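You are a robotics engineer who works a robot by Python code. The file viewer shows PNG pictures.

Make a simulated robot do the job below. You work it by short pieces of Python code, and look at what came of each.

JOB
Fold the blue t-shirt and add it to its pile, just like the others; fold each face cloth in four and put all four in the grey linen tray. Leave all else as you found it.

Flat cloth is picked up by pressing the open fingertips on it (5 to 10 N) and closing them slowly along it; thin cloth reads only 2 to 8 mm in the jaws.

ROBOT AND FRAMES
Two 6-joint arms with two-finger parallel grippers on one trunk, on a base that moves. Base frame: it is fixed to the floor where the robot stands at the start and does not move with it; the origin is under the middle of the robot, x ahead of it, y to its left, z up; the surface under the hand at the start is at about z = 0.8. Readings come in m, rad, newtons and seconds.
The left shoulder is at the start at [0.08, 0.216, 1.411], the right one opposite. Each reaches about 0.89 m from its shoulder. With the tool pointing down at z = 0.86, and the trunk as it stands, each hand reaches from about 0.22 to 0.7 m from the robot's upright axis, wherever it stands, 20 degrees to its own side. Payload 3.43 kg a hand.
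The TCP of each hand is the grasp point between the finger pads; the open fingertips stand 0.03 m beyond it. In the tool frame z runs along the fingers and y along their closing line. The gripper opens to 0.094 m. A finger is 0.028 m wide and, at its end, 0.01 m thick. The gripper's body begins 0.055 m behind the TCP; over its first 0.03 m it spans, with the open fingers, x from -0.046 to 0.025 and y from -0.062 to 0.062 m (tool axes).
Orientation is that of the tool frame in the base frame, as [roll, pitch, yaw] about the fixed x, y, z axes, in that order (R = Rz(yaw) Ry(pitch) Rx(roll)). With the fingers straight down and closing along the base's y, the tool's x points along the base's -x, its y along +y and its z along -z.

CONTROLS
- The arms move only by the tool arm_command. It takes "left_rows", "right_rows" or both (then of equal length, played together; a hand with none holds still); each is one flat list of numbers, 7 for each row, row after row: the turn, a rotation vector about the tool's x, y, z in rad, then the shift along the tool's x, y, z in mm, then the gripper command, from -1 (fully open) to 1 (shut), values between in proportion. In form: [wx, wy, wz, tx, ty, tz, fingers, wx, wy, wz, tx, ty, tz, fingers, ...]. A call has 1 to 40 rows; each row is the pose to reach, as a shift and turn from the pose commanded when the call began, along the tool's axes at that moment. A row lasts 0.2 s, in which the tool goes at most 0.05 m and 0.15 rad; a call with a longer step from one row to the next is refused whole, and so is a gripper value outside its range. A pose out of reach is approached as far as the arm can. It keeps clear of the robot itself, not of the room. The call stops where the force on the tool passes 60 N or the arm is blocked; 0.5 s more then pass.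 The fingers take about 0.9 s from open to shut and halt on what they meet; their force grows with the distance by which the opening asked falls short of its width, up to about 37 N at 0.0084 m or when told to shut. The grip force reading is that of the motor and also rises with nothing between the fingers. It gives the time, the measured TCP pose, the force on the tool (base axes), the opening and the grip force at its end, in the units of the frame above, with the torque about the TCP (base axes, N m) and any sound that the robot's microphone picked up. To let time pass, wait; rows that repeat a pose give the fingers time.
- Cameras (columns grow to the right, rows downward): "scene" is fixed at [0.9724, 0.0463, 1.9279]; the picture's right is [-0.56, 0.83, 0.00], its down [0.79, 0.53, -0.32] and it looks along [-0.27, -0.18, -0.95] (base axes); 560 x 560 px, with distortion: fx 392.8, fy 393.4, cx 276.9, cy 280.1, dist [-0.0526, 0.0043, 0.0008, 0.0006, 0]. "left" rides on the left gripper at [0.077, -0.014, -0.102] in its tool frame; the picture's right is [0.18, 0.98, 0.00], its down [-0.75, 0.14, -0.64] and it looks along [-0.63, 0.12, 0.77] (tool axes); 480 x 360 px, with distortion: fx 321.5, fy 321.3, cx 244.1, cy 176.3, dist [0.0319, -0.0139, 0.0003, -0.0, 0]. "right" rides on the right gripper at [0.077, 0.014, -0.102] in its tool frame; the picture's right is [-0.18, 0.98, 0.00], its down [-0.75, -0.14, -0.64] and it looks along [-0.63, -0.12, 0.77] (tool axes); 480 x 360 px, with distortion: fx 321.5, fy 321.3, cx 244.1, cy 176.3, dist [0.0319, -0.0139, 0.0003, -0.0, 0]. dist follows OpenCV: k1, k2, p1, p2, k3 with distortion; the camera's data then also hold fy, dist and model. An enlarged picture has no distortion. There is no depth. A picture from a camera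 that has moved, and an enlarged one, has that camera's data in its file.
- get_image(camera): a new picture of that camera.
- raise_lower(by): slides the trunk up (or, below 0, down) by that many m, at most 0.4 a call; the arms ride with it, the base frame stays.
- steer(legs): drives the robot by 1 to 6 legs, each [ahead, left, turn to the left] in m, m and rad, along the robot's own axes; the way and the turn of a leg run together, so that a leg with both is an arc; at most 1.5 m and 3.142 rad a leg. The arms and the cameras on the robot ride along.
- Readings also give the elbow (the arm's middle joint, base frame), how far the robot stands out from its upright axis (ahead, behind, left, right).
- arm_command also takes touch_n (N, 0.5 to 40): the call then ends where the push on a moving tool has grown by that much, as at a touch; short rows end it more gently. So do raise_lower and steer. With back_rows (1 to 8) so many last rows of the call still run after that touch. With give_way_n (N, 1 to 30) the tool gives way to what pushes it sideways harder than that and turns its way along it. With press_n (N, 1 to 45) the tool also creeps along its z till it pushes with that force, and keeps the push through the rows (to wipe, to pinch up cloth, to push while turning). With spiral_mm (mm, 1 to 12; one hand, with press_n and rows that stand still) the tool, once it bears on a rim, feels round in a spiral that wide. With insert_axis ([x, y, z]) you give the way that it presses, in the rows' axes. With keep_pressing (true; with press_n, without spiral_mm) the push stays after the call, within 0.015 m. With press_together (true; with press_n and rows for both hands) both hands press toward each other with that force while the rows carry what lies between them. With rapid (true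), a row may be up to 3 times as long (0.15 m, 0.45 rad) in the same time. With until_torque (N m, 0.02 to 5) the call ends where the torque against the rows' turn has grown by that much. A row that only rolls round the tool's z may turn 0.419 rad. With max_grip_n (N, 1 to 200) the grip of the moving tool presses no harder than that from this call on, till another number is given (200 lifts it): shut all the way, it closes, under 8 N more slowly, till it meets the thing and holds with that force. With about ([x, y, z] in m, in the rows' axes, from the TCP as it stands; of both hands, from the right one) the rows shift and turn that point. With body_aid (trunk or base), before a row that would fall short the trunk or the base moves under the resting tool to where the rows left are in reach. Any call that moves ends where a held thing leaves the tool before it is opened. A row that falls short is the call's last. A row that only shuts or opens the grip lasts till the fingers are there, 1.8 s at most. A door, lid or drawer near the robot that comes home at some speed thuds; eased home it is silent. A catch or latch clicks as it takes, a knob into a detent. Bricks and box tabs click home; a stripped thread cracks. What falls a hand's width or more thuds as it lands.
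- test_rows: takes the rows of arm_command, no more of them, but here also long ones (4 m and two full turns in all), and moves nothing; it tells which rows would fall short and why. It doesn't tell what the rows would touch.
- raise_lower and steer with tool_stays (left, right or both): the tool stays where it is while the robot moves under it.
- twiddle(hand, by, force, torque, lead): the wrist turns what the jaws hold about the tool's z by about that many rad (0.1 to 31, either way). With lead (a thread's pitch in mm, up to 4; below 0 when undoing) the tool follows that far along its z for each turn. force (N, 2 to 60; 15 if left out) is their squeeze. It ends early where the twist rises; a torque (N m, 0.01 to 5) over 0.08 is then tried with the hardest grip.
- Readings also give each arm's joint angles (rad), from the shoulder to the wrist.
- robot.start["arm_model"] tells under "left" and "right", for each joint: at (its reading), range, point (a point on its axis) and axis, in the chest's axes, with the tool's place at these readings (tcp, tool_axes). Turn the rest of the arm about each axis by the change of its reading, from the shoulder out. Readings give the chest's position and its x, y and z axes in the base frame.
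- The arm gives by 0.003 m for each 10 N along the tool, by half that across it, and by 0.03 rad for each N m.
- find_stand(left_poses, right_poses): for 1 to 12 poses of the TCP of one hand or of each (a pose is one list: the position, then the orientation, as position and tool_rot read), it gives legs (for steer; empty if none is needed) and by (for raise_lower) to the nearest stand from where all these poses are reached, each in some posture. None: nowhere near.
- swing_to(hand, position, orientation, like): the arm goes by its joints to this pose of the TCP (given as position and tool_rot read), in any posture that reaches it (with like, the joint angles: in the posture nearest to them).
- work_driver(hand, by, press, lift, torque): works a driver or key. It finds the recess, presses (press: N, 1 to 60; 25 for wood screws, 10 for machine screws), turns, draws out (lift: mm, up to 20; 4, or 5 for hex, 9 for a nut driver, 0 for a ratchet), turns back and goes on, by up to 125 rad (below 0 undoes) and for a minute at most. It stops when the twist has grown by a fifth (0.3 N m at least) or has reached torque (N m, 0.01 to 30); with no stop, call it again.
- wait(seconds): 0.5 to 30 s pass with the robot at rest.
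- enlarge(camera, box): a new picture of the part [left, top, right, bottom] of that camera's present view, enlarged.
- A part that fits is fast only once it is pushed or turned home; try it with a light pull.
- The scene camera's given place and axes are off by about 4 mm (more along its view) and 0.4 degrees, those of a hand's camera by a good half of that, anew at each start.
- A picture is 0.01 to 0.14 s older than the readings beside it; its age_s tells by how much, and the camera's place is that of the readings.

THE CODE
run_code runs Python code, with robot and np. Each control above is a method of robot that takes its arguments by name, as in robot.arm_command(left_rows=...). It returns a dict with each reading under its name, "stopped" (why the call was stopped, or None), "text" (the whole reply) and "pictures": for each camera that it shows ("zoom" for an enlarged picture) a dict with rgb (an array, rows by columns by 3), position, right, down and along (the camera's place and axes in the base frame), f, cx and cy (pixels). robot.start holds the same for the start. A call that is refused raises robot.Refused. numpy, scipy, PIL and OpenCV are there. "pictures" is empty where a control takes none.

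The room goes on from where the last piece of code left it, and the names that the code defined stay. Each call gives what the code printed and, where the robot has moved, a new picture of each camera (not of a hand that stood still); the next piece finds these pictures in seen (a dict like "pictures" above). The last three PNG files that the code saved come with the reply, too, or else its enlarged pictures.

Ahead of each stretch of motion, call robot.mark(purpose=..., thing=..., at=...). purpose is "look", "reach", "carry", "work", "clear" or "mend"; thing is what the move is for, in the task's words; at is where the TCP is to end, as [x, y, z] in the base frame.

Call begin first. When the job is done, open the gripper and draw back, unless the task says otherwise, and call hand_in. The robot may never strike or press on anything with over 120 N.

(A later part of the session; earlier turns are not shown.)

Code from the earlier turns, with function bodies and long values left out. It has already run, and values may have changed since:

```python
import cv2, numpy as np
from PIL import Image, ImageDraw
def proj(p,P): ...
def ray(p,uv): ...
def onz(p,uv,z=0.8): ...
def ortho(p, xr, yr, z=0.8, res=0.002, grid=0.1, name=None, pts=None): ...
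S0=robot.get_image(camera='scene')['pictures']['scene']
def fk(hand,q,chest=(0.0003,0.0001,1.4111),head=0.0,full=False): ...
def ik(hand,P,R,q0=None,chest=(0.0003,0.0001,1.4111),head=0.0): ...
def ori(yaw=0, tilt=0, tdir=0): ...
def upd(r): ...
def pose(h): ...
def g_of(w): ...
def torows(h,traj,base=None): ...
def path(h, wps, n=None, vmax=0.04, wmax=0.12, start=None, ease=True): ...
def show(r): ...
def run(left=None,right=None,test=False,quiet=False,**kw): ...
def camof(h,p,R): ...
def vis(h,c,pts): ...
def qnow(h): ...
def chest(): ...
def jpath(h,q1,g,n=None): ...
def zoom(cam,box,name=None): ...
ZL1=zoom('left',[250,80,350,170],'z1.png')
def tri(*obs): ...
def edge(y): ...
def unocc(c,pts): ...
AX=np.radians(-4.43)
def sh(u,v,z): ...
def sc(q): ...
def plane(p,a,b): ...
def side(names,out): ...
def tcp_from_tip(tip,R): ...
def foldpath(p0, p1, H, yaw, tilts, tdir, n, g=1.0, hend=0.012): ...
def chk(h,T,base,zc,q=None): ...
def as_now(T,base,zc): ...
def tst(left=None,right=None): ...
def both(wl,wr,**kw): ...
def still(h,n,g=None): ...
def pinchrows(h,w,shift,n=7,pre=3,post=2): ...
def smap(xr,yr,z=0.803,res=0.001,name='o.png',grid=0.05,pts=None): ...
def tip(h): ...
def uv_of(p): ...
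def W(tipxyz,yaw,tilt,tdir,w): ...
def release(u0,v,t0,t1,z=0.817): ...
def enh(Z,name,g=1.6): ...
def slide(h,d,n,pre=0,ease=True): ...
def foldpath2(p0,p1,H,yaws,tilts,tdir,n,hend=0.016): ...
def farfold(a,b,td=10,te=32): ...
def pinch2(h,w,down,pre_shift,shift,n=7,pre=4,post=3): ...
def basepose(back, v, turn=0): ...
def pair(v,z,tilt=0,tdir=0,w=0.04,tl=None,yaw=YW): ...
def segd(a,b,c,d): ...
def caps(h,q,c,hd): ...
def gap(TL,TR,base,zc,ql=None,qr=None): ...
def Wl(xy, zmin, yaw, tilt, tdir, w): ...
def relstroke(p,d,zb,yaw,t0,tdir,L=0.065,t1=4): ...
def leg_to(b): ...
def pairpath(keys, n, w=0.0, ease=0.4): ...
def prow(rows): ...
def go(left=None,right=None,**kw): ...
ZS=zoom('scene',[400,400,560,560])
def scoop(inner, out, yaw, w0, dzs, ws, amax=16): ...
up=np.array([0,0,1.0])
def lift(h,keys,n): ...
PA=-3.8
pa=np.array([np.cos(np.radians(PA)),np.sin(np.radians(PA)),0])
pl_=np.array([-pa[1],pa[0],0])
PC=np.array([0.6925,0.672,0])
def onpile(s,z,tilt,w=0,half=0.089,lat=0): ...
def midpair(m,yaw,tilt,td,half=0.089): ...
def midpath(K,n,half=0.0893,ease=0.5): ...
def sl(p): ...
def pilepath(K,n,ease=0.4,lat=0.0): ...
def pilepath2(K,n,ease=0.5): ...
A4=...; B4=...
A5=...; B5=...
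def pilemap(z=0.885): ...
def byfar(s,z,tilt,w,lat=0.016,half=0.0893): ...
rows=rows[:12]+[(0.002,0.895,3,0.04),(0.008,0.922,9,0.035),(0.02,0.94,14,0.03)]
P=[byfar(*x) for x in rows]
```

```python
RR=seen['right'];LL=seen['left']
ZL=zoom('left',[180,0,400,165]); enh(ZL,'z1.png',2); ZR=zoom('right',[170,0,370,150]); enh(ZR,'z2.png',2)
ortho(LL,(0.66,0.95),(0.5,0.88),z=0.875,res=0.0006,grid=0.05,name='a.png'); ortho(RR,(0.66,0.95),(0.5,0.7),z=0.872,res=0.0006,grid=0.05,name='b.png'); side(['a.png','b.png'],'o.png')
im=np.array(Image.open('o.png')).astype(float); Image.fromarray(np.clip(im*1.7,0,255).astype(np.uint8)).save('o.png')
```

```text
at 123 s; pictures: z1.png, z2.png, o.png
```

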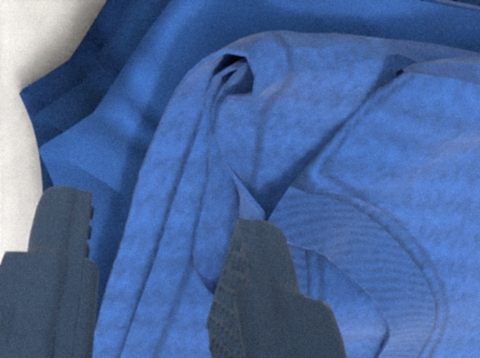

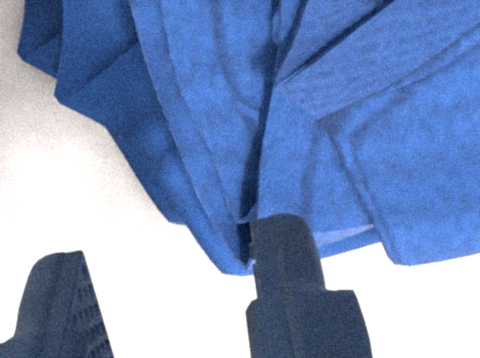

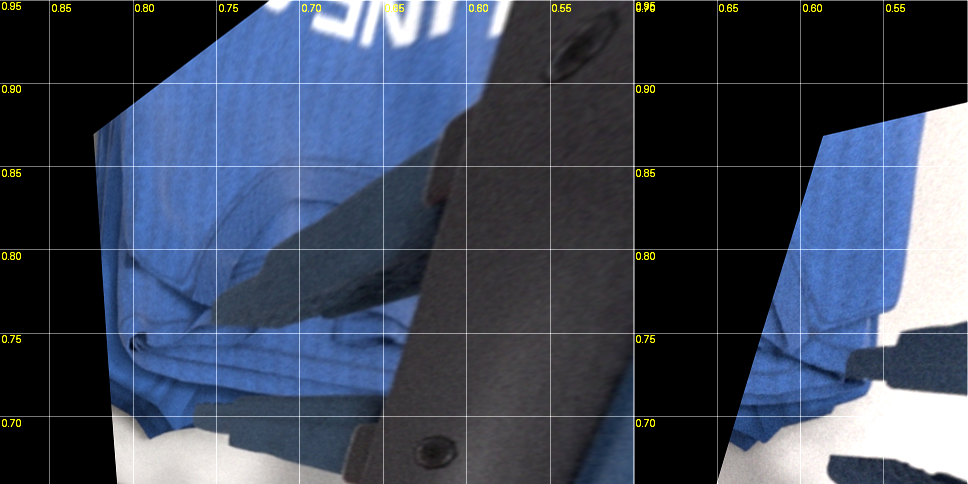

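```python
def sp(s,l,z,tilt=6,w=0.012): return W(PC+s*pa+l*pl_+z*up,PA-90,tilt,PA,w)
a=sp(0.122,0.105,0.876); b=sp(0.108,-0.085,0.876)
TL,TR=both([sp(0.10,0.105,0.91,10),a],[sp(0.09,-0.082,0.91,10),b],vmax=0.035)
robot.mark(purpose='mend',thing='folded blue t-shirt',at=[float(x) for x in a[0]])
r=go(TL,TR,quiet=True)
r=go(slide('left',-0.034*pa,5,pre=6),slide('right',-0.028*pa,5,pre=6),press_n=4); print(tip('left'),tip('right'))
ZS2=pilemap(0.878)
```

```text
{'time': 127.9, 'stopped': None, 'left_position': [0.7853, 0.7711, 0.897], 'left_tool_rot': [3.03, 0.007, 1.508], 'left_wrist_force': [3.7, -3.6, 1.9], 'left_finger_gap': 0.0115, 'left_elbow': [0.448, 0.823, 1.073], 'right_position': [0.7684, 0.5838, 0.8964], 'right_tool_rot': [3.023, -0.004, 1.501], 'right_wrist_force': [7.7, -0.1, 5.4], 'right_finger_gap': 0.0115, 'right_elbow': [0.44, 0.486, 1.094]}
[0.78862115 0.77068206 0.86718733] [0.77194911 0.58367133 0.86661095]
at 128 s; pictures: scene, right, left, o.png, z1.png
```

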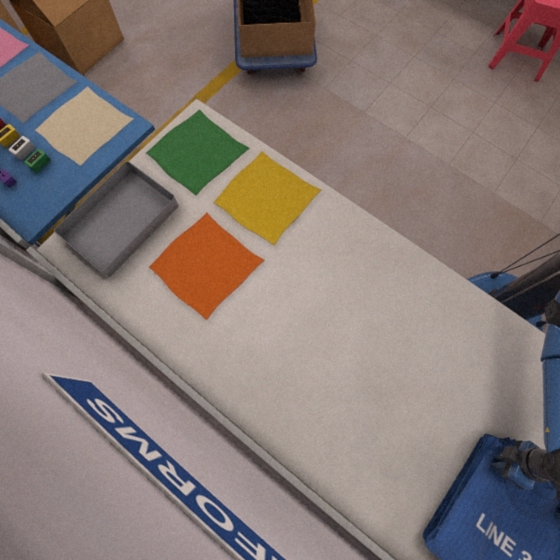

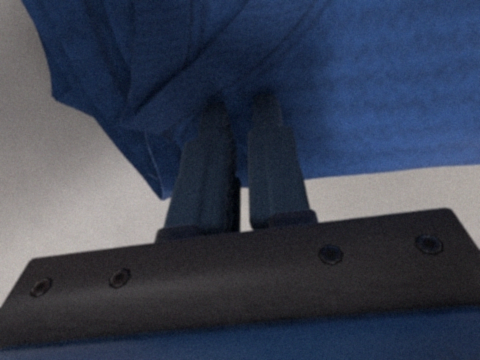

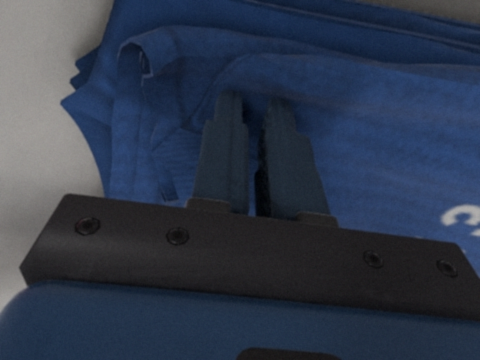

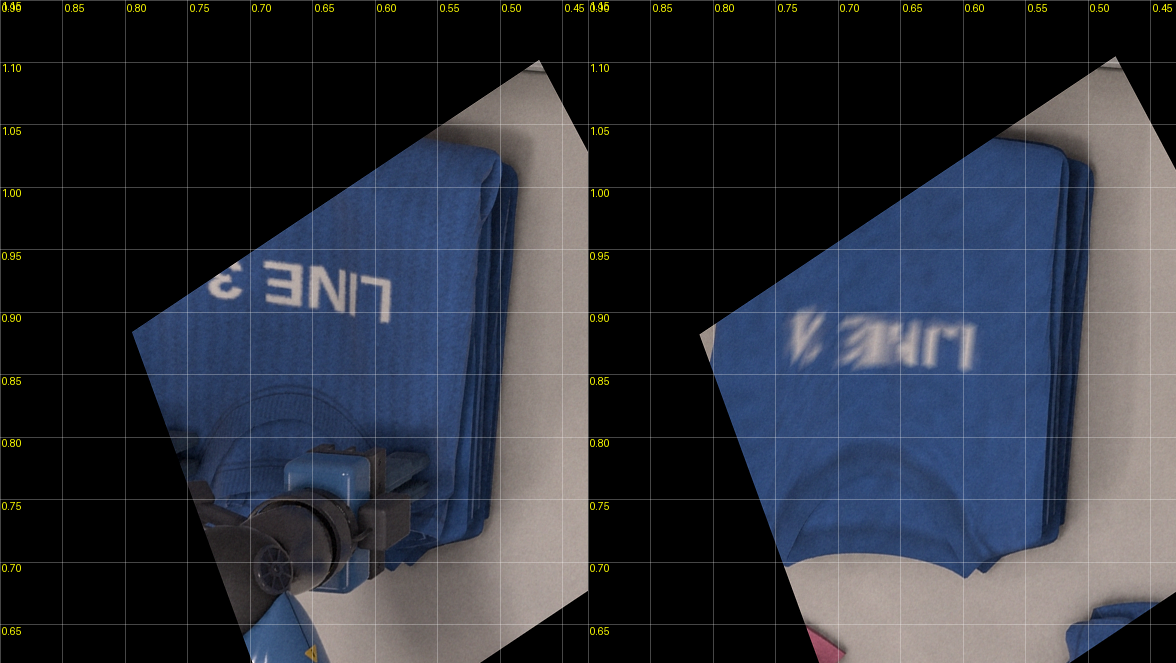

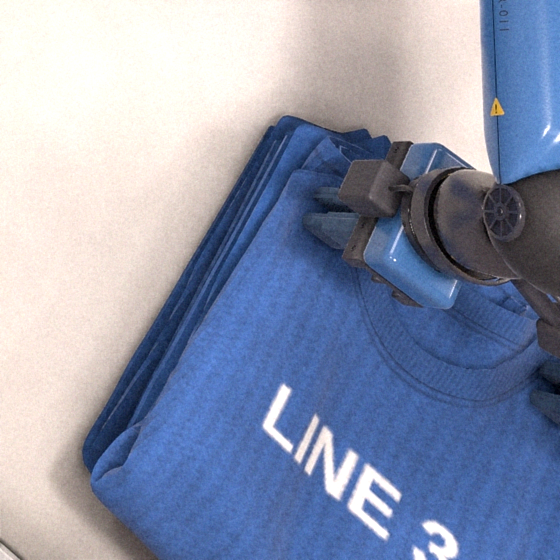

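```python
r=go(slide('left',-0.038*pa,6),slide('right',-0.03*pa,6),press_n=4); print(tip('left'),tip('right'))
ZS2=pilemap(0.878); enh(zoom('left',[40,0,360,240]),'z2.png',2)
```

```text
{'time': 132.1, 'stopped': None, 'left_position': [0.7487, 0.7736, 0.8961], 'left_tool_rot': [3.025, 0.007, 1.508], 'left_wrist_force': [6.3, -3.0, 5.9], 'left_finger_gap': 0.0112, 'left_elbow': [0.412, 0.827, 1.056], 'right_position': [0.738, 0.585, 0.8962], 'right_tool_rot': [3.023, -0.004, 1.501], 'right_wrist_force': [5.7, -0.3, 5.8], 'right_finger_gap': 0.0113, 'right_elbow': [0.413, 0.481, 1.076]}
[0.75216989 0.77317283 0.86630441] [0.74154911 0.58487133 0.86641095]
at 133 s; pictures: scene, right, left, o.png, z1.png, z2.png
```

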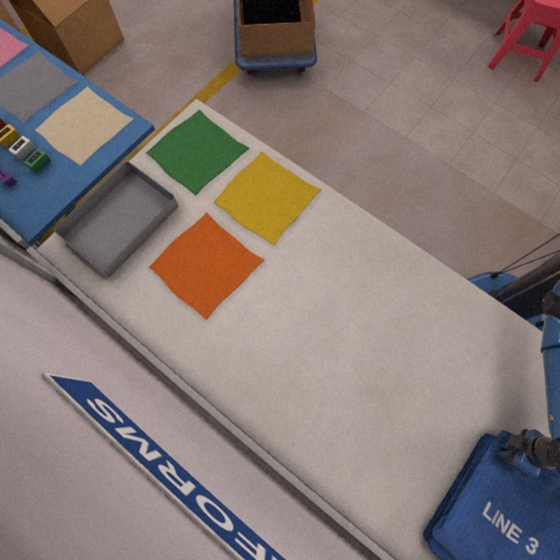

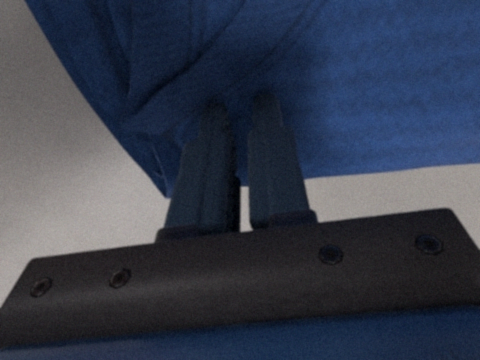

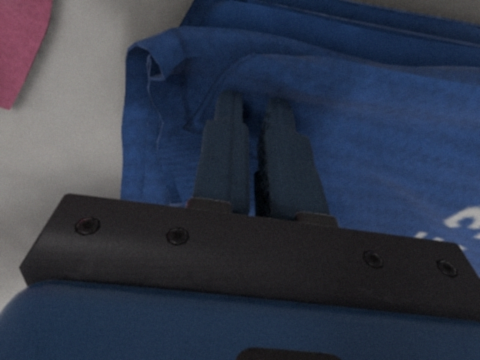

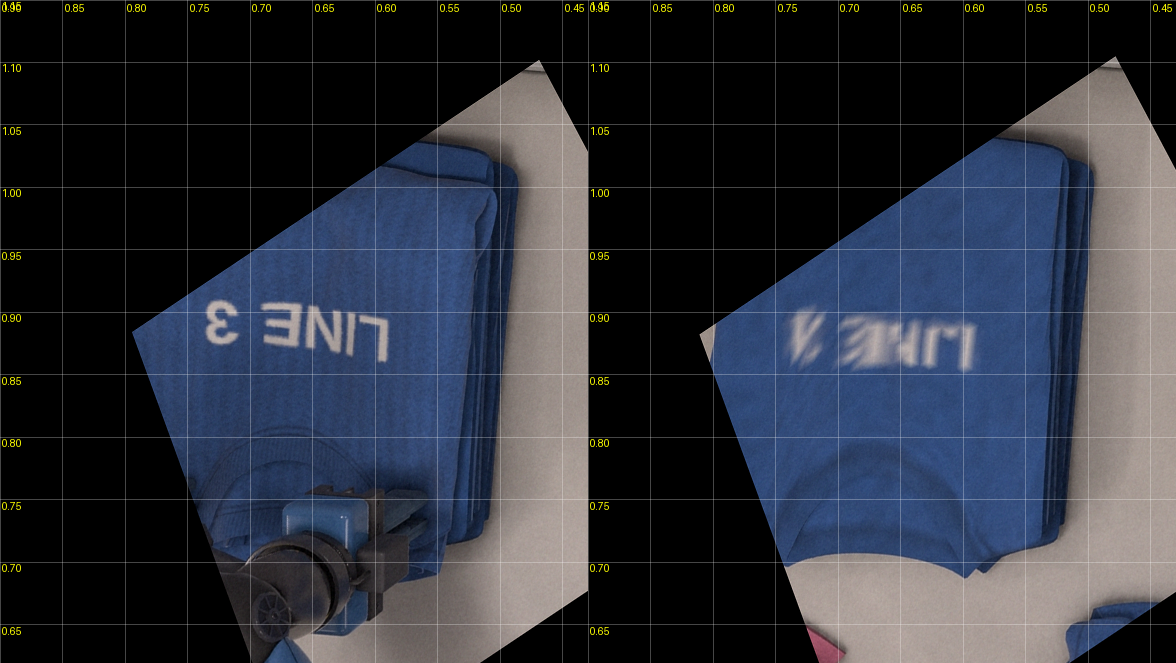

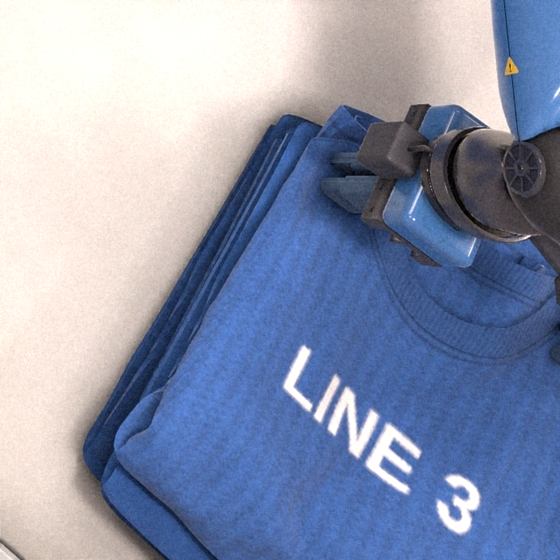

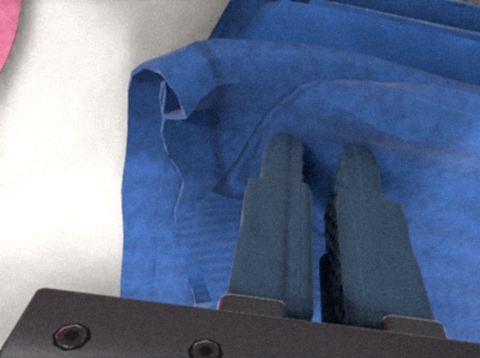

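```python
c0,h0=chest(); cur=(c0[0],c0[1],h0)
Pk=np.array([(x,y,0.81) for x in np.linspace(.46,.67,6) for y in np.linspace(.71,.95,6)])
bestp=[]
for x in (0.52,0.56,0.6):
  for y in (0.92,0.96,1.0):
    for z in (0.93,0.96,1.0):
      for yaw in (-94,-110,-125):
        for t in (8,16,24):
            p,R,g=W((x,y,z),yaw,t,0,0.094); v=vis('left',camof('left',p,R),Pk).mean()
            if v>0.85: bestp.append((v-0.5*(z-0.93)-0.002*t-0.001*abs(yaw+94)-0.3*abs(y-0.93),v,x,y,z,yaw,t))
bestp.sort(reverse=True); k=0
for b in bestp:
    w=W(b[2:5],b[5],b[6],0,0.094); e=chk('left',[w],cur,c0[2])['err']
    if e<1e-3: print(np.round(b,3)); k+=1
    if k>5: break
```

```text
at 133 s; pictures: none, as the robot has not moved
```

```python
Pk=np.array([onz(ZL1,q,0.815) for q in [(308,83),(230,77),(160,95),(118,181),(205,226),(225,280),(285,318),(335,283),(345,235),(318,135),(230,160),(270,230),(170,150),(260,110)]]); print(Pk.round(3)[:10])
bestp=[]
for x in (0.48,0.52,0.56,0.6):
  for y in (0.9,0.94,0.98,1.02):
    for z in (0.93,0.97,1.01,1.05):
      for yaw in (-80,-94,-110,-125):
        for t in (8,16,24,32):
            p,R,g=W((x,y,z),yaw,t,0,0.094); v=vis('left',camof('left',p,R),Pk).mean()
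            if v>0.75: bestp.append((v-1.0*(z-0.93)-0.002*t-0.001*abs(yaw+94)-0.3*abs(y-0.93),v,x,y,z,yaw,t))
bestp.sort(reverse=True); k=0; print(len(bestp))
for b in bestp[:300]:
    w=W(b[2:5],b[5],b[6],0,0.094); e=chk('left',[w],cur,c0[2])['err']
    if e<1e-3: print(np.round(b,3)); k+=1
    if k>5: break
```

```text
[[0.618 0.718 0.815]
 [0.649 0.761 0.815]
 [0.668 0.82  0.815]
 [0.639 0.921 0.815]
 [0.575 0.887 0.815]
 [0.53  0.918 0.815]
 [0.481 0.9   0.815]
 [0.491 0.831 0.815]
 [0.519 0.789 0.815]
 [0.587 0.742 0.815]]
606
[  0.961   1.      0.52    0.9     0.93  -80.      8.   ]
[  0.959   1.      0.52    0.9     0.93  -94.     16.   ]
[  0.949   1.      0.48    0.94    0.93  -94.     24.   ]
[  0.943   1.      0.48    0.9     0.93  -94.     24.   ]
[  0.933   1.      0.48    0.94    0.93  -94.     32.   ]
[  0.929   1.      0.48    0.9     0.93  -80.     24.   ]
at 133 s; pictures: none, as the robot has not moved
```

```python
tl,tr=tip('left'),tip('right')
TL,TR=both([W(tl+[0,0,0.025],PA-90,8,PA,0.012),W(tl+[-0.06,0.03,0.075],-94,14,0,0.05),W((0.52,0.91,0.945),-94,18,0,0.094)],
           [W(tr+[0,0,0.025],PA-90,8,PA,0.012),W(tr+[-0.05,0.0,0.07],-94,13,0,0.03),W((0.60,0.58,0.94),-94,15,0,0.045)])
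robot.mark(purpose='reach',thing='pink face cloth',at=[0.63,0.91,0.84])
r=go(TL,TR)
ZS2=pilemap(0.878)
LP=seen_left=robot.get_image(camera='left')['pictures']['left']
ZP=zoom('left',[100,0,400,225]); Image.fromarray(np.clip(ZP['rgb']*1.5,0,255).astype(np.uint8)).resize((960,720),Image.BICUBIC).save('z2.png')
```

```text
{'time': 136.2, 'stopped': None, 'left_position': [0.5102, 0.9101, 0.973], 'left_tool_rot': [2.84, -0.026, 1.499], 'left_wrist_force': [1.9, -1.5, 0.9], 'left_finger_gap': 0.0939, 'left_elbow': [0.171, 0.817, 1.041], 'right_position': [0.5897, 0.5784, 0.9668], 'right_tool_rot': [2.894, -0.021, 1.506], 'right_wrist_force': [1.3, 0.5, 0.4], 'right_finger_gap': 0.0449, 'right_elbow': [0.283, 0.443, 1.03]}
at 136 s; pictures: scene, right, left, o.png, z1.png, z2.png
```

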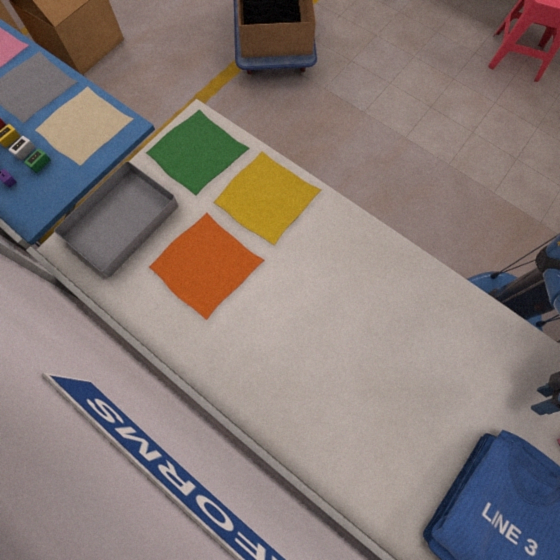

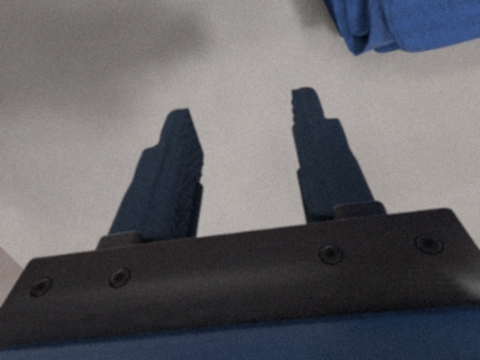

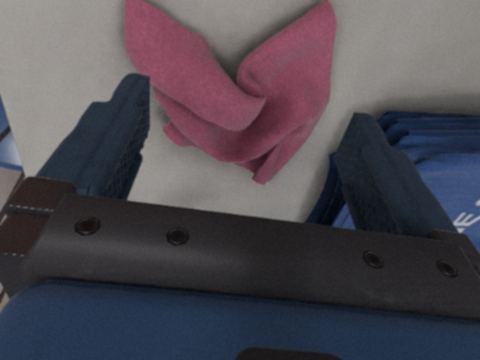

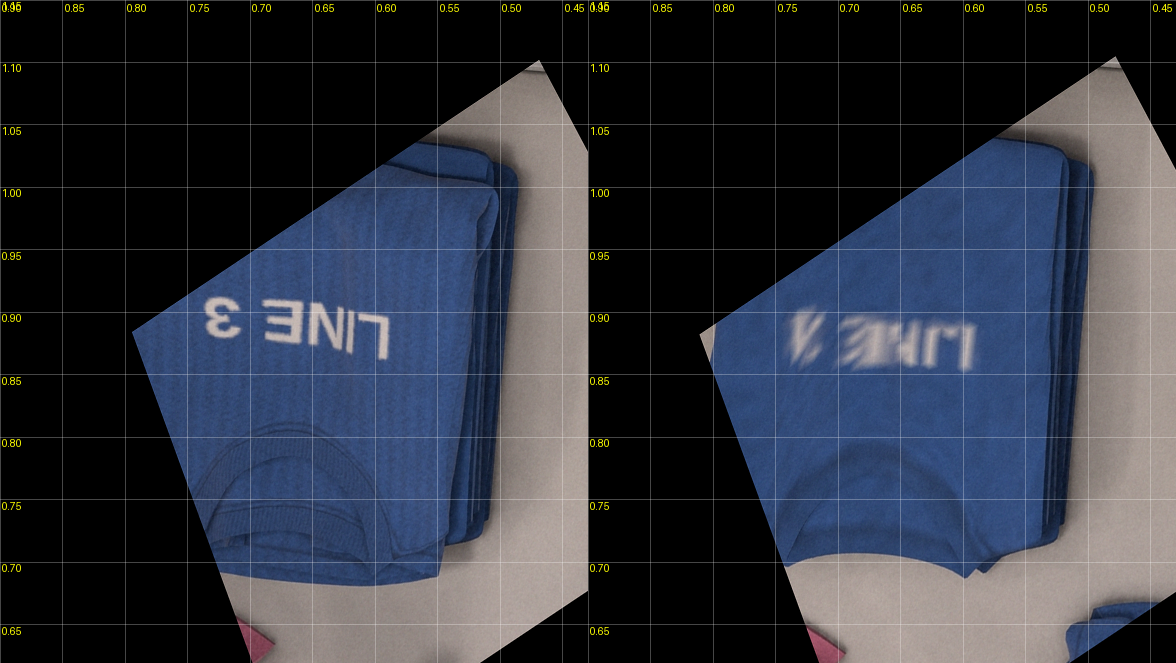

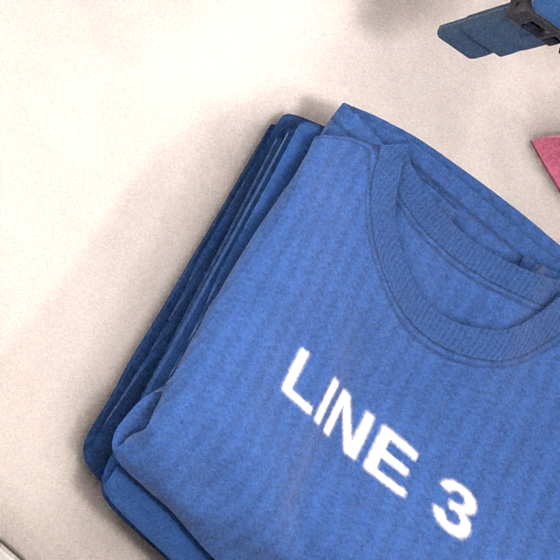

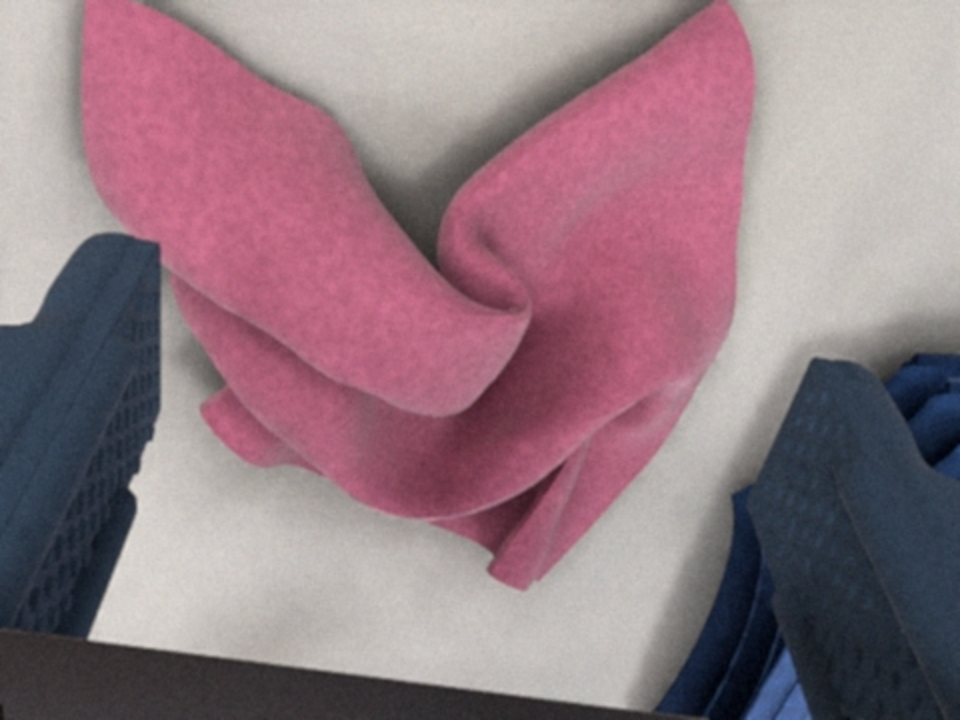

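```python
ortho(LP,(0.44,0.72),(0.68,0.98),z=0.81,res=0.0005,grid=0.02,name='a.png'); ortho(ZL1,(0.44,0.72),(0.68,0.98),z=0.81,res=0.0005,grid=0.02,name='b.png'); side(['a.png','b.png'],'o.png')
print('A',tri((ZP,(270,290)),(ZL1,(308,83))),tri((ZP,(270,290)),(ZS2,(529,138))))
print('B',tri((ZP,(363,-1)),(ZL1,(118,181))))
print('tuck',tri((ZP,(264,157)),(ZL1,(235,203))))
Zt=zoom('scene',[40,150,190,300])
rim=[(330,52),(501,177),(240,451),(59,302)]
bot=[(519,222),(264,474)]
for h in (0.05,0.06,0.07): print(h,[onz(Zt,q,0.8+h)[:2].round(3) for q in rim])
print([onz(Zt,q,0.8)[:2].round(3) for q in bot],[onz(Zt,q,0.803)[:2].round(3) for q in [(345,88),(100,343)]])
Z=smap((0.2,1.0),(-0.9,-0.15),name='z1.png')
```

```text
A (array([0.6152, 0.7336, 0.8006]), [0.0014, 0.0014]) (array([0.6128, 0.7296, 0.7987]), [0.0054, 0.0054])
B (array([0.6353, 0.9364, 0.8035]), [0.0013, 0.0013])
tuck (array([0.582 , 0.8512, 0.8134]), [0.0059, 0.0059])
0.05 [array([ 0.598, -0.793]), array([ 0.613, -0.584]), array([ 0.931, -0.601]), array([ 0.916, -0.819])]
0.06 [array([ 0.602, -0.785]), array([ 0.617, -0.578]), array([ 0.932, -0.595]), array([ 0.916, -0.811])]
0.07 [array([ 0.605, -0.777]), array([ 0.62 , -0.572]), array([ 0.932, -0.589]), array([ 0.917, -0.803])]
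[array([ 0.624, -0.571]), array([ 0.934, -0.6  ])] [array([ 0.604, -0.792]), array([ 0.922, -0.799])]
at 136 s; pictures: o.png, z1.png
```

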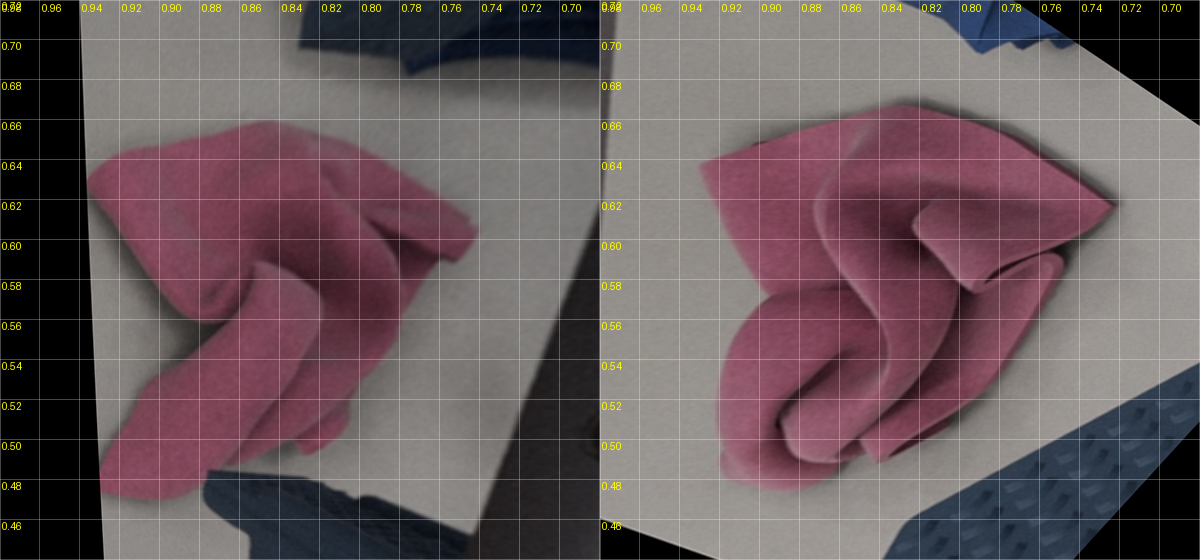

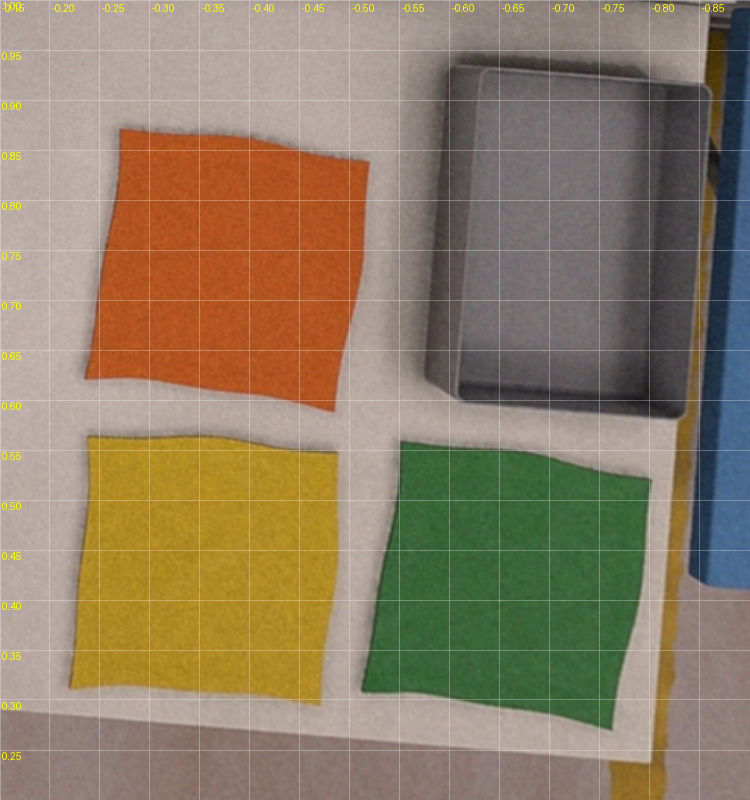

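```python
def big(cam,box,name,g=1.5,s=1.6):
    Z=zoom(cam,box); im=np.clip(Z['rgb'].astype(float)*g,0,255).astype(np.uint8); Image.fromarray(im).resize((int(im.shape[1]*s),int(im.shape[0]*s)),Image.BICUBIC).save(name); return Z
Za=big('left',[220,0,360,105],'z1.png'); Zb=big('left',[150,90,310,210],'z2.png')
im=np.clip(ZL1['rgb'].astype(float)*1.5,0,255).astype(np.uint8)[50:340,90:380]; Image.fromarray(im).resize((870,870),Image.BICUBIC).save('z3.png')
```

```text
at 136 s; pictures: z1.png, z2.png, z3.png
```

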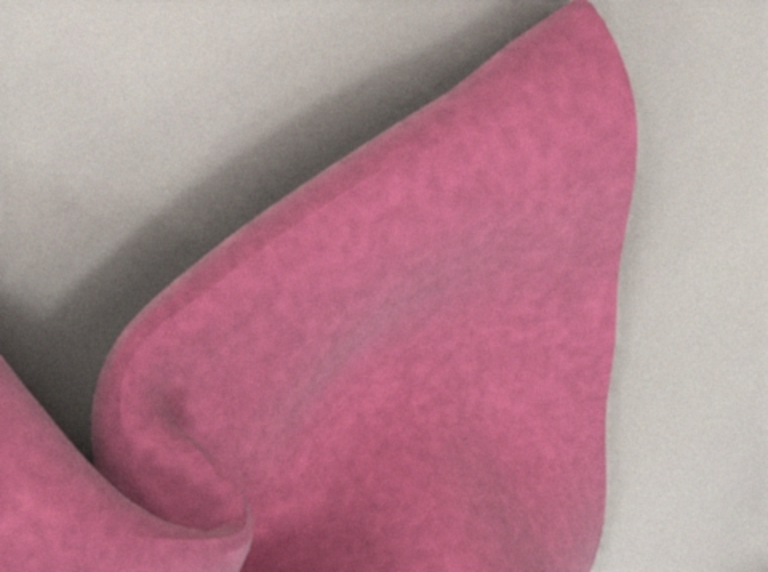

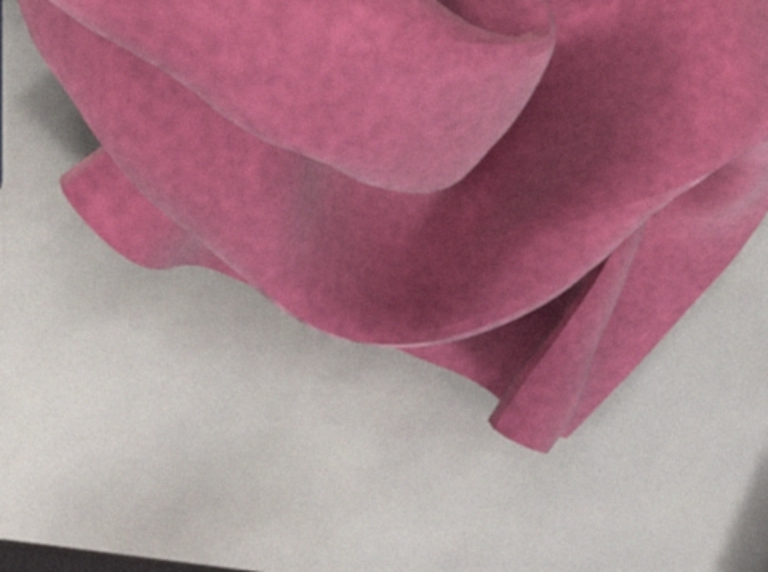

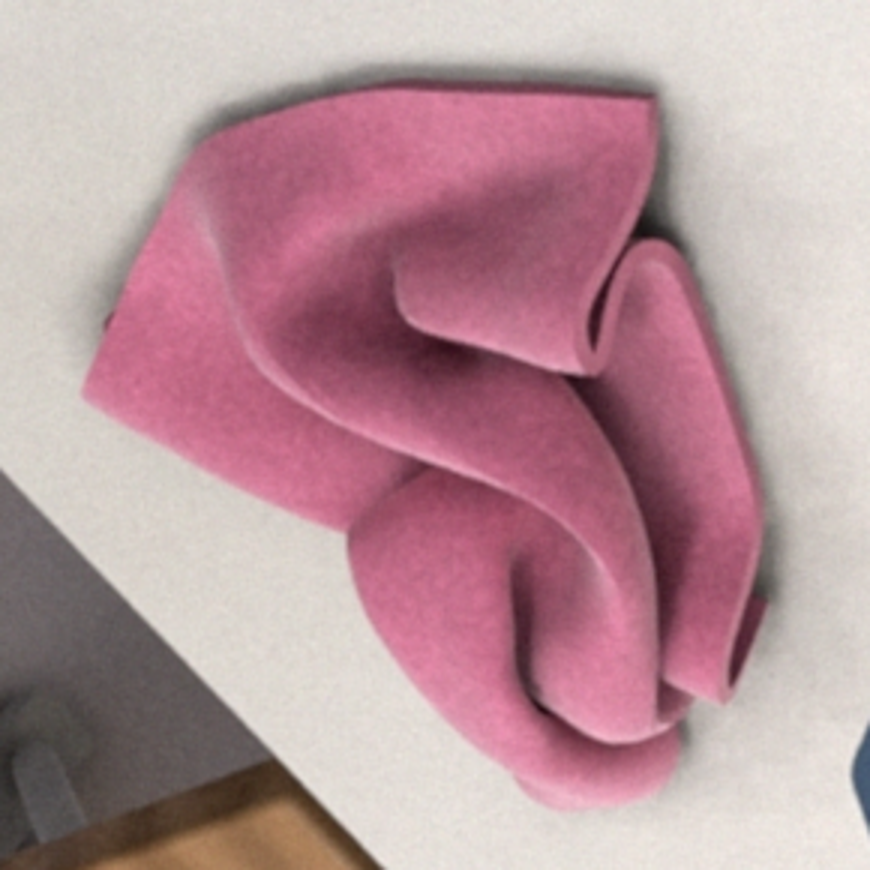

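```python
pre=W((0.618,0.755,0.855),-3,0,0,0.04)
TR=path('right',[W((0.605,0.68,0.905),-45,8,0,0.04),pre],wmax=0.135)
c0,h0=chest(); cur=(c0[0],c0[1],h0); print(gap([pose('left')+(0,)]*len(TR),TR,cur,c0[2]).min())
robot.mark(purpose='reach',thing='pink face cloth',at=[0.618,0.755,0.835])
r=go(None,TR)
RP=robot.get_image(camera='right')['pictures']['right']; ZA=big('right',[120,0,420,225],'z1.png',1.5,1.6)
ortho(RP,(0.52,0.70),(0.68,0.86),z=0.808,res=0.0004,grid=0.02,name='o.png')
```

```text
0.077
{'time': 140.4, 'stopped': None, 'left_position': [0.5106, 0.9102, 0.9729], 'left_tool_rot': [2.84, -0.026, 1.499], 'left_wrist_force': [1.9, -1.4, 1.0], 'left_finger_gap': 0.0939, 'left_elbow': [0.171, 0.817, 1.041], 'right_position': [0.6177, 0.7551, 0.8844], 'right_tool_rot': [-3.133, 0.005, 3.094], 'right_wrist_force': [2.0, 0.1, -1.2], 'right_finger_gap': 0.0391, 'right_elbow': [0.378, 0.544, 1.077]}
at 140 s; pictures: scene, right, z1.png, o.png
```

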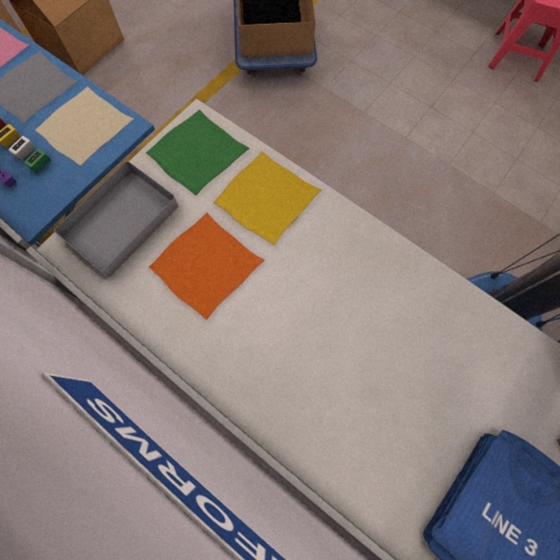

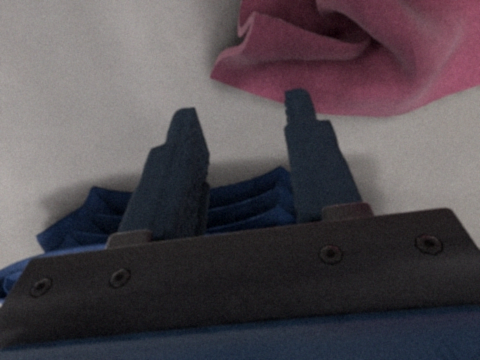

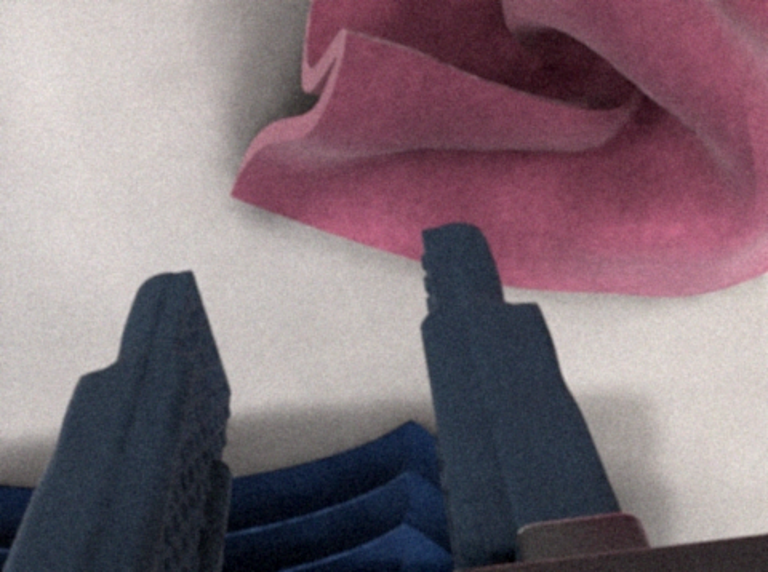

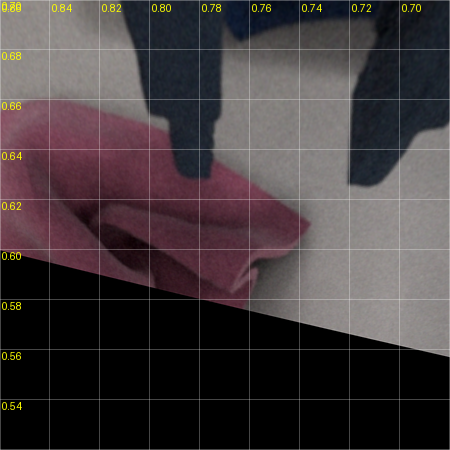

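```python
def unit(deg): return np.array([np.cos(np.radians(deg)),np.sin(np.radians(deg)),0])
def wsq(w0,wf,n=6,pre=4,post=3): return [(w0,w0)]*pre+[(w,w) for w in np.linspace(w0,wf+0.005,n+1)[1:]]+[(wf,0.0)]*(post+1)
A=np.array([0.611,0.736,0]); dA=unit(70)
SR=scoop(A+0.042*dA+0.8055*up,-dA,-20,0.046,0.003,wsq(0.046,0.007),amax=8)
TR=path('right',[(SR[0][0]+0.02*up,SR[0][1],SR[0][2]),(SR[0][0]+0.003*up,SR[0][1],SR[0][2])],vmax=0.025)
r=go(None,TR,quiet=True)
robot.mark(purpose='work',thing='pink face cloth',at=[float(x) for x in SR[-1][0]])
r=go(None,SR,press_n=8); print(r['right_gripper_force'],tip('right'))
big('right',[120,0,420,225],'z1.png',1.5,1.6);
```

```text
{'time': 145.2, 'stopped': None, 'left_position': [0.5097, 0.9098, 0.9734], 'left_tool_rot': [2.838, -0.026, 1.499], 'left_wrist_force': [2.6, -1.9, -1.1], 'left_finger_gap': 0.0939, 'left_elbow': [0.171, 0.817, 1.041], 'right_position': [0.6232, 0.7682, 0.8321], 'right_tool_rot': [3.007, 0.0, 2.801], 'right_wrist_force': [0.4, -2.9, 8.3], 'right_finger_gap': 0.0041, 'right_elbow': [0.374, 0.536, 1.072]}
37.3 [0.62454473 0.77199436 0.80237132]
at 145 s; pictures: scene, right, z1.png
```

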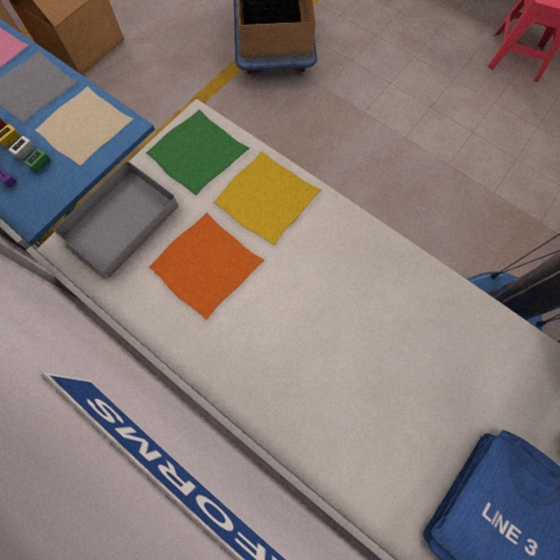

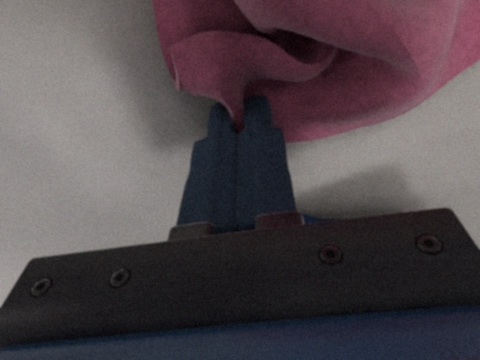

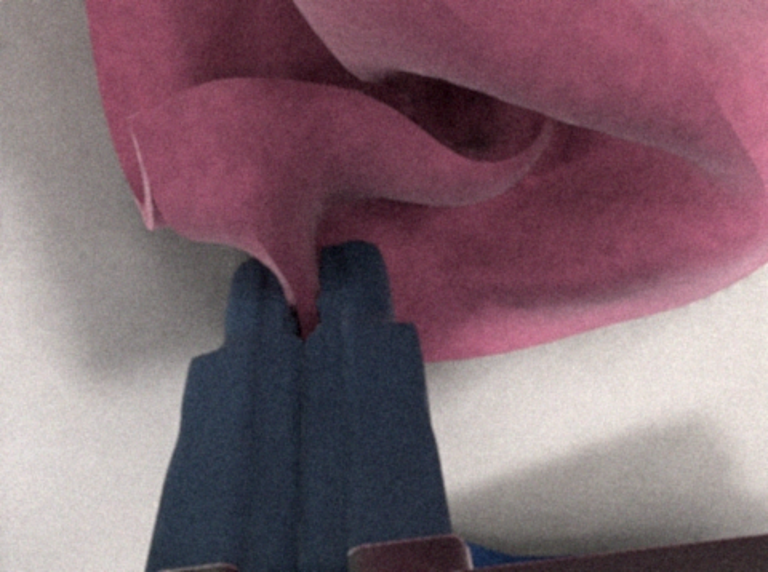

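```python
TR=path('right',[W((0.612,0.768,0.86),-20,4,20,0),W((0.595,0.73,0.98),-20,20,10,0),W((0.59,0.66,1.09),-15,38,5,0),W((0.59,0.60,1.15),-10,46,0,0)],vmax=0.035)
print(gap([pose('left')+(0,)]*len(TR),TR,cur,c0[2]).min())
robot.mark(purpose='carry',thing='pink face cloth',at=[0.55,0.1,0.85])
r=go(None,TR); print(r['right_gripper_force'])
big('left',[60,0,420,270],'z1.png',1.5,1.6);
```

```text
0.041
{'time': 148.6, 'stopped': None, 'left_position': [0.5106, 0.9102, 0.9728], 'left_tool_rot': [2.84, -0.026, 1.499], 'left_wrist_force': [2.5, -1.9, -0.6], 'left_finger_gap': 0.0939, 'left_elbow': [0.171, 0.817, 1.041], 'right_position': [0.5685, 0.6007, 1.1656], 'right_tool_rot': [2.962, 0.789, 2.882], 'right_wrist_force': [1.9, 1.4, -3.9], 'right_finger_gap': 0.0041, 'right_elbow': [0.301, 0.482, 1.037]}
37.4
at 149 s; pictures: scene, right, z1.png
```

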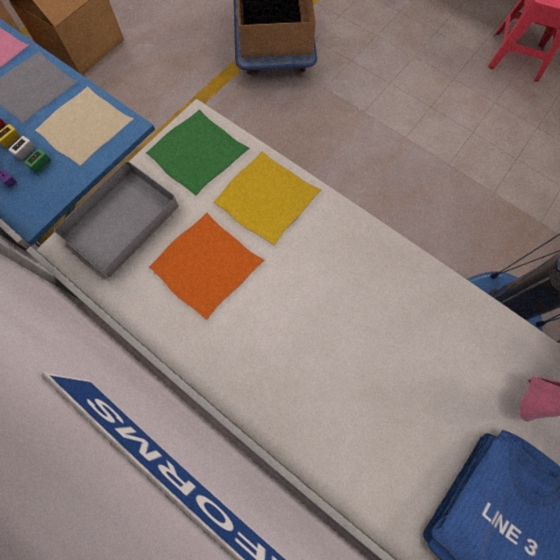

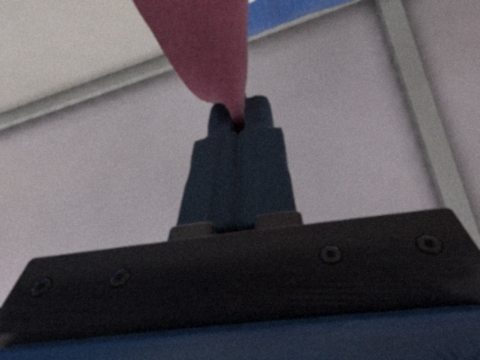

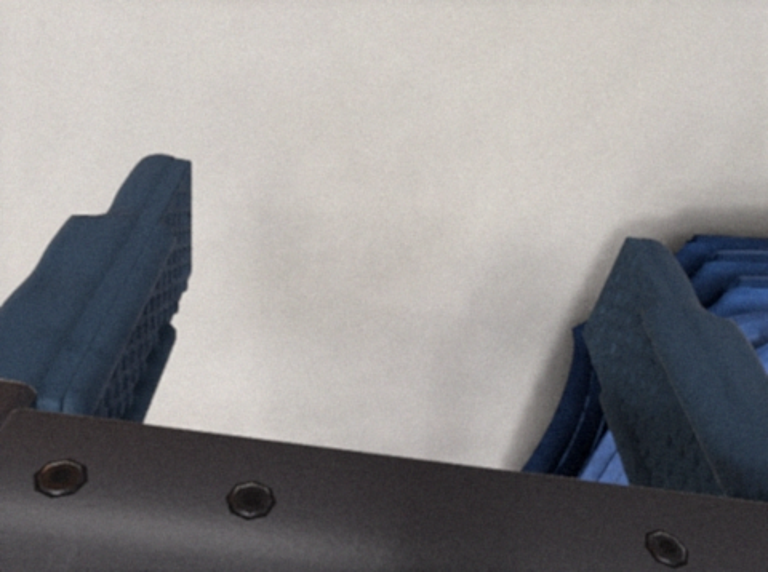

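```python
def online(y,back=0.0): return (0.1393+0.0775*(y-0.1357)-back,y,AX)
b5=online(0.08)
r=upd(robot.steer(legs=[leg_to(b5)])); show(r); print(chest(),tip('right'))
uv=proj(S0,np.array([tip('right'),tip('right')-0.32*up])); print(uv)
cx,cy=uv.mean(0); ZH=big('scene',[cx-55,cy-55,cx+55,cy+55],'z1.png',1.3,1.4)
```

```text
{'time': 154.7, 'stopped': None, 'left_position': [0.4716, 0.352, 0.9722], 'left_tool_rot': [2.84, -0.024, 1.498], 'left_wrist_force': [2.4, -1.7, -0.6], 'left_finger_gap': 0.0939, 'left_elbow': [0.132, 0.258, 1.042], 'right_position': [0.5289, 0.0423, 1.1657], 'right_tool_rot': [2.964, 0.787, 2.88], 'right_wrist_force': [1.8, 2.2, -3.5], 'right_finger_gap': 0.0041, 'right_elbow': [0.262, -0.077, 1.037]}
(array([0.1361, 0.0837, 1.3902]), -0.07416433525009224) [0.55047214 0.04201101 1.14485391]
[[382.57720509 242.34657792]
 [355.10283341 287.06204285]]
at 155 s; pictures: scene, right, left, z1.png
```

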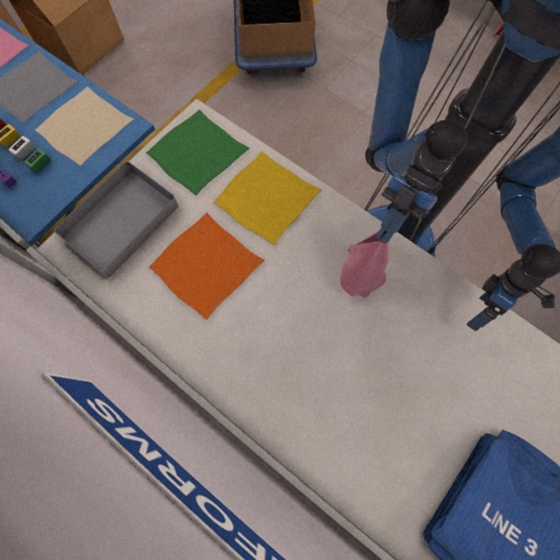

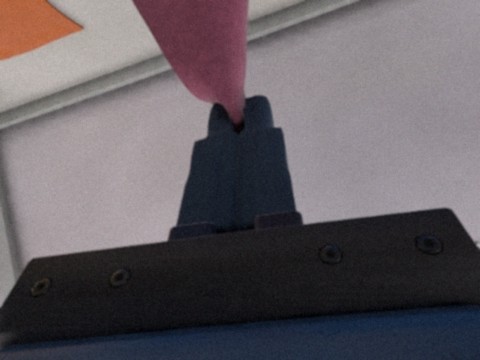

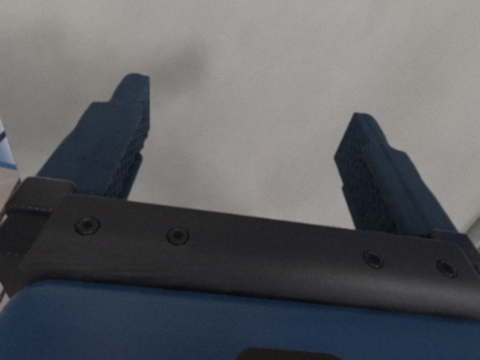

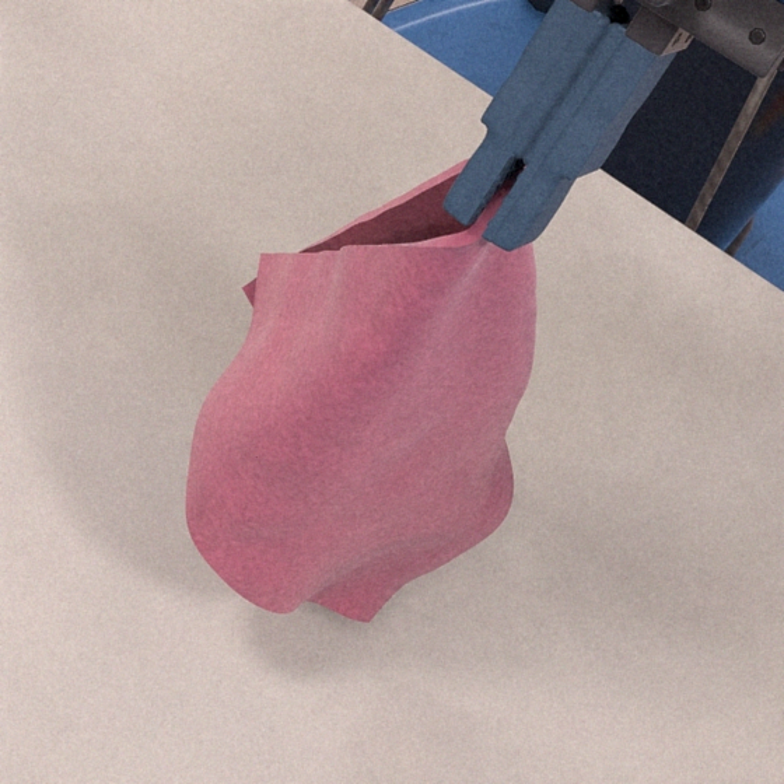

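```python
t=tip('right')
def raysph(p,uv,c,rad):
    o,d=ray(p,uv); b=(c-o)@d; h=rad**2-np.linalg.norm(o+b*d-c)**2
    return o+(b+np.sqrt(max(h,0)))*d
tt=raysph(ZH,(478/1.4,236/1.4),t,0.0); print('tip by scene',tt-t)
for q,rad in [((260,254),0.225),((242,289),0.225),((370,622),0.31),((187,510),0.24),((513,490),0.24)]:
    X=raysph(ZH,(q[0]/1.4,q[1]/1.4),tt,rad); print(q,(X-tt).round(3),np.degrees(np.arctan2(*(X-tt)[1::-1])).round())
```

```text
tip by scene [ 0.00111765 -0.00455119 -0.00054886]
(260, 254) [-0.057 -0.069 -0.206] -129.0
(242, 289) [-0.042 -0.068 -0.21 ] -122.0
(370, 622) [ 0.012  0.044 -0.307] 75.0
(187, 510) [ 0.039 -0.04  -0.233] -46.0
(513, 490) [-0.036  0.061 -0.229] 121.0
at 155 s; pictures: none, as the robot has not moved
```

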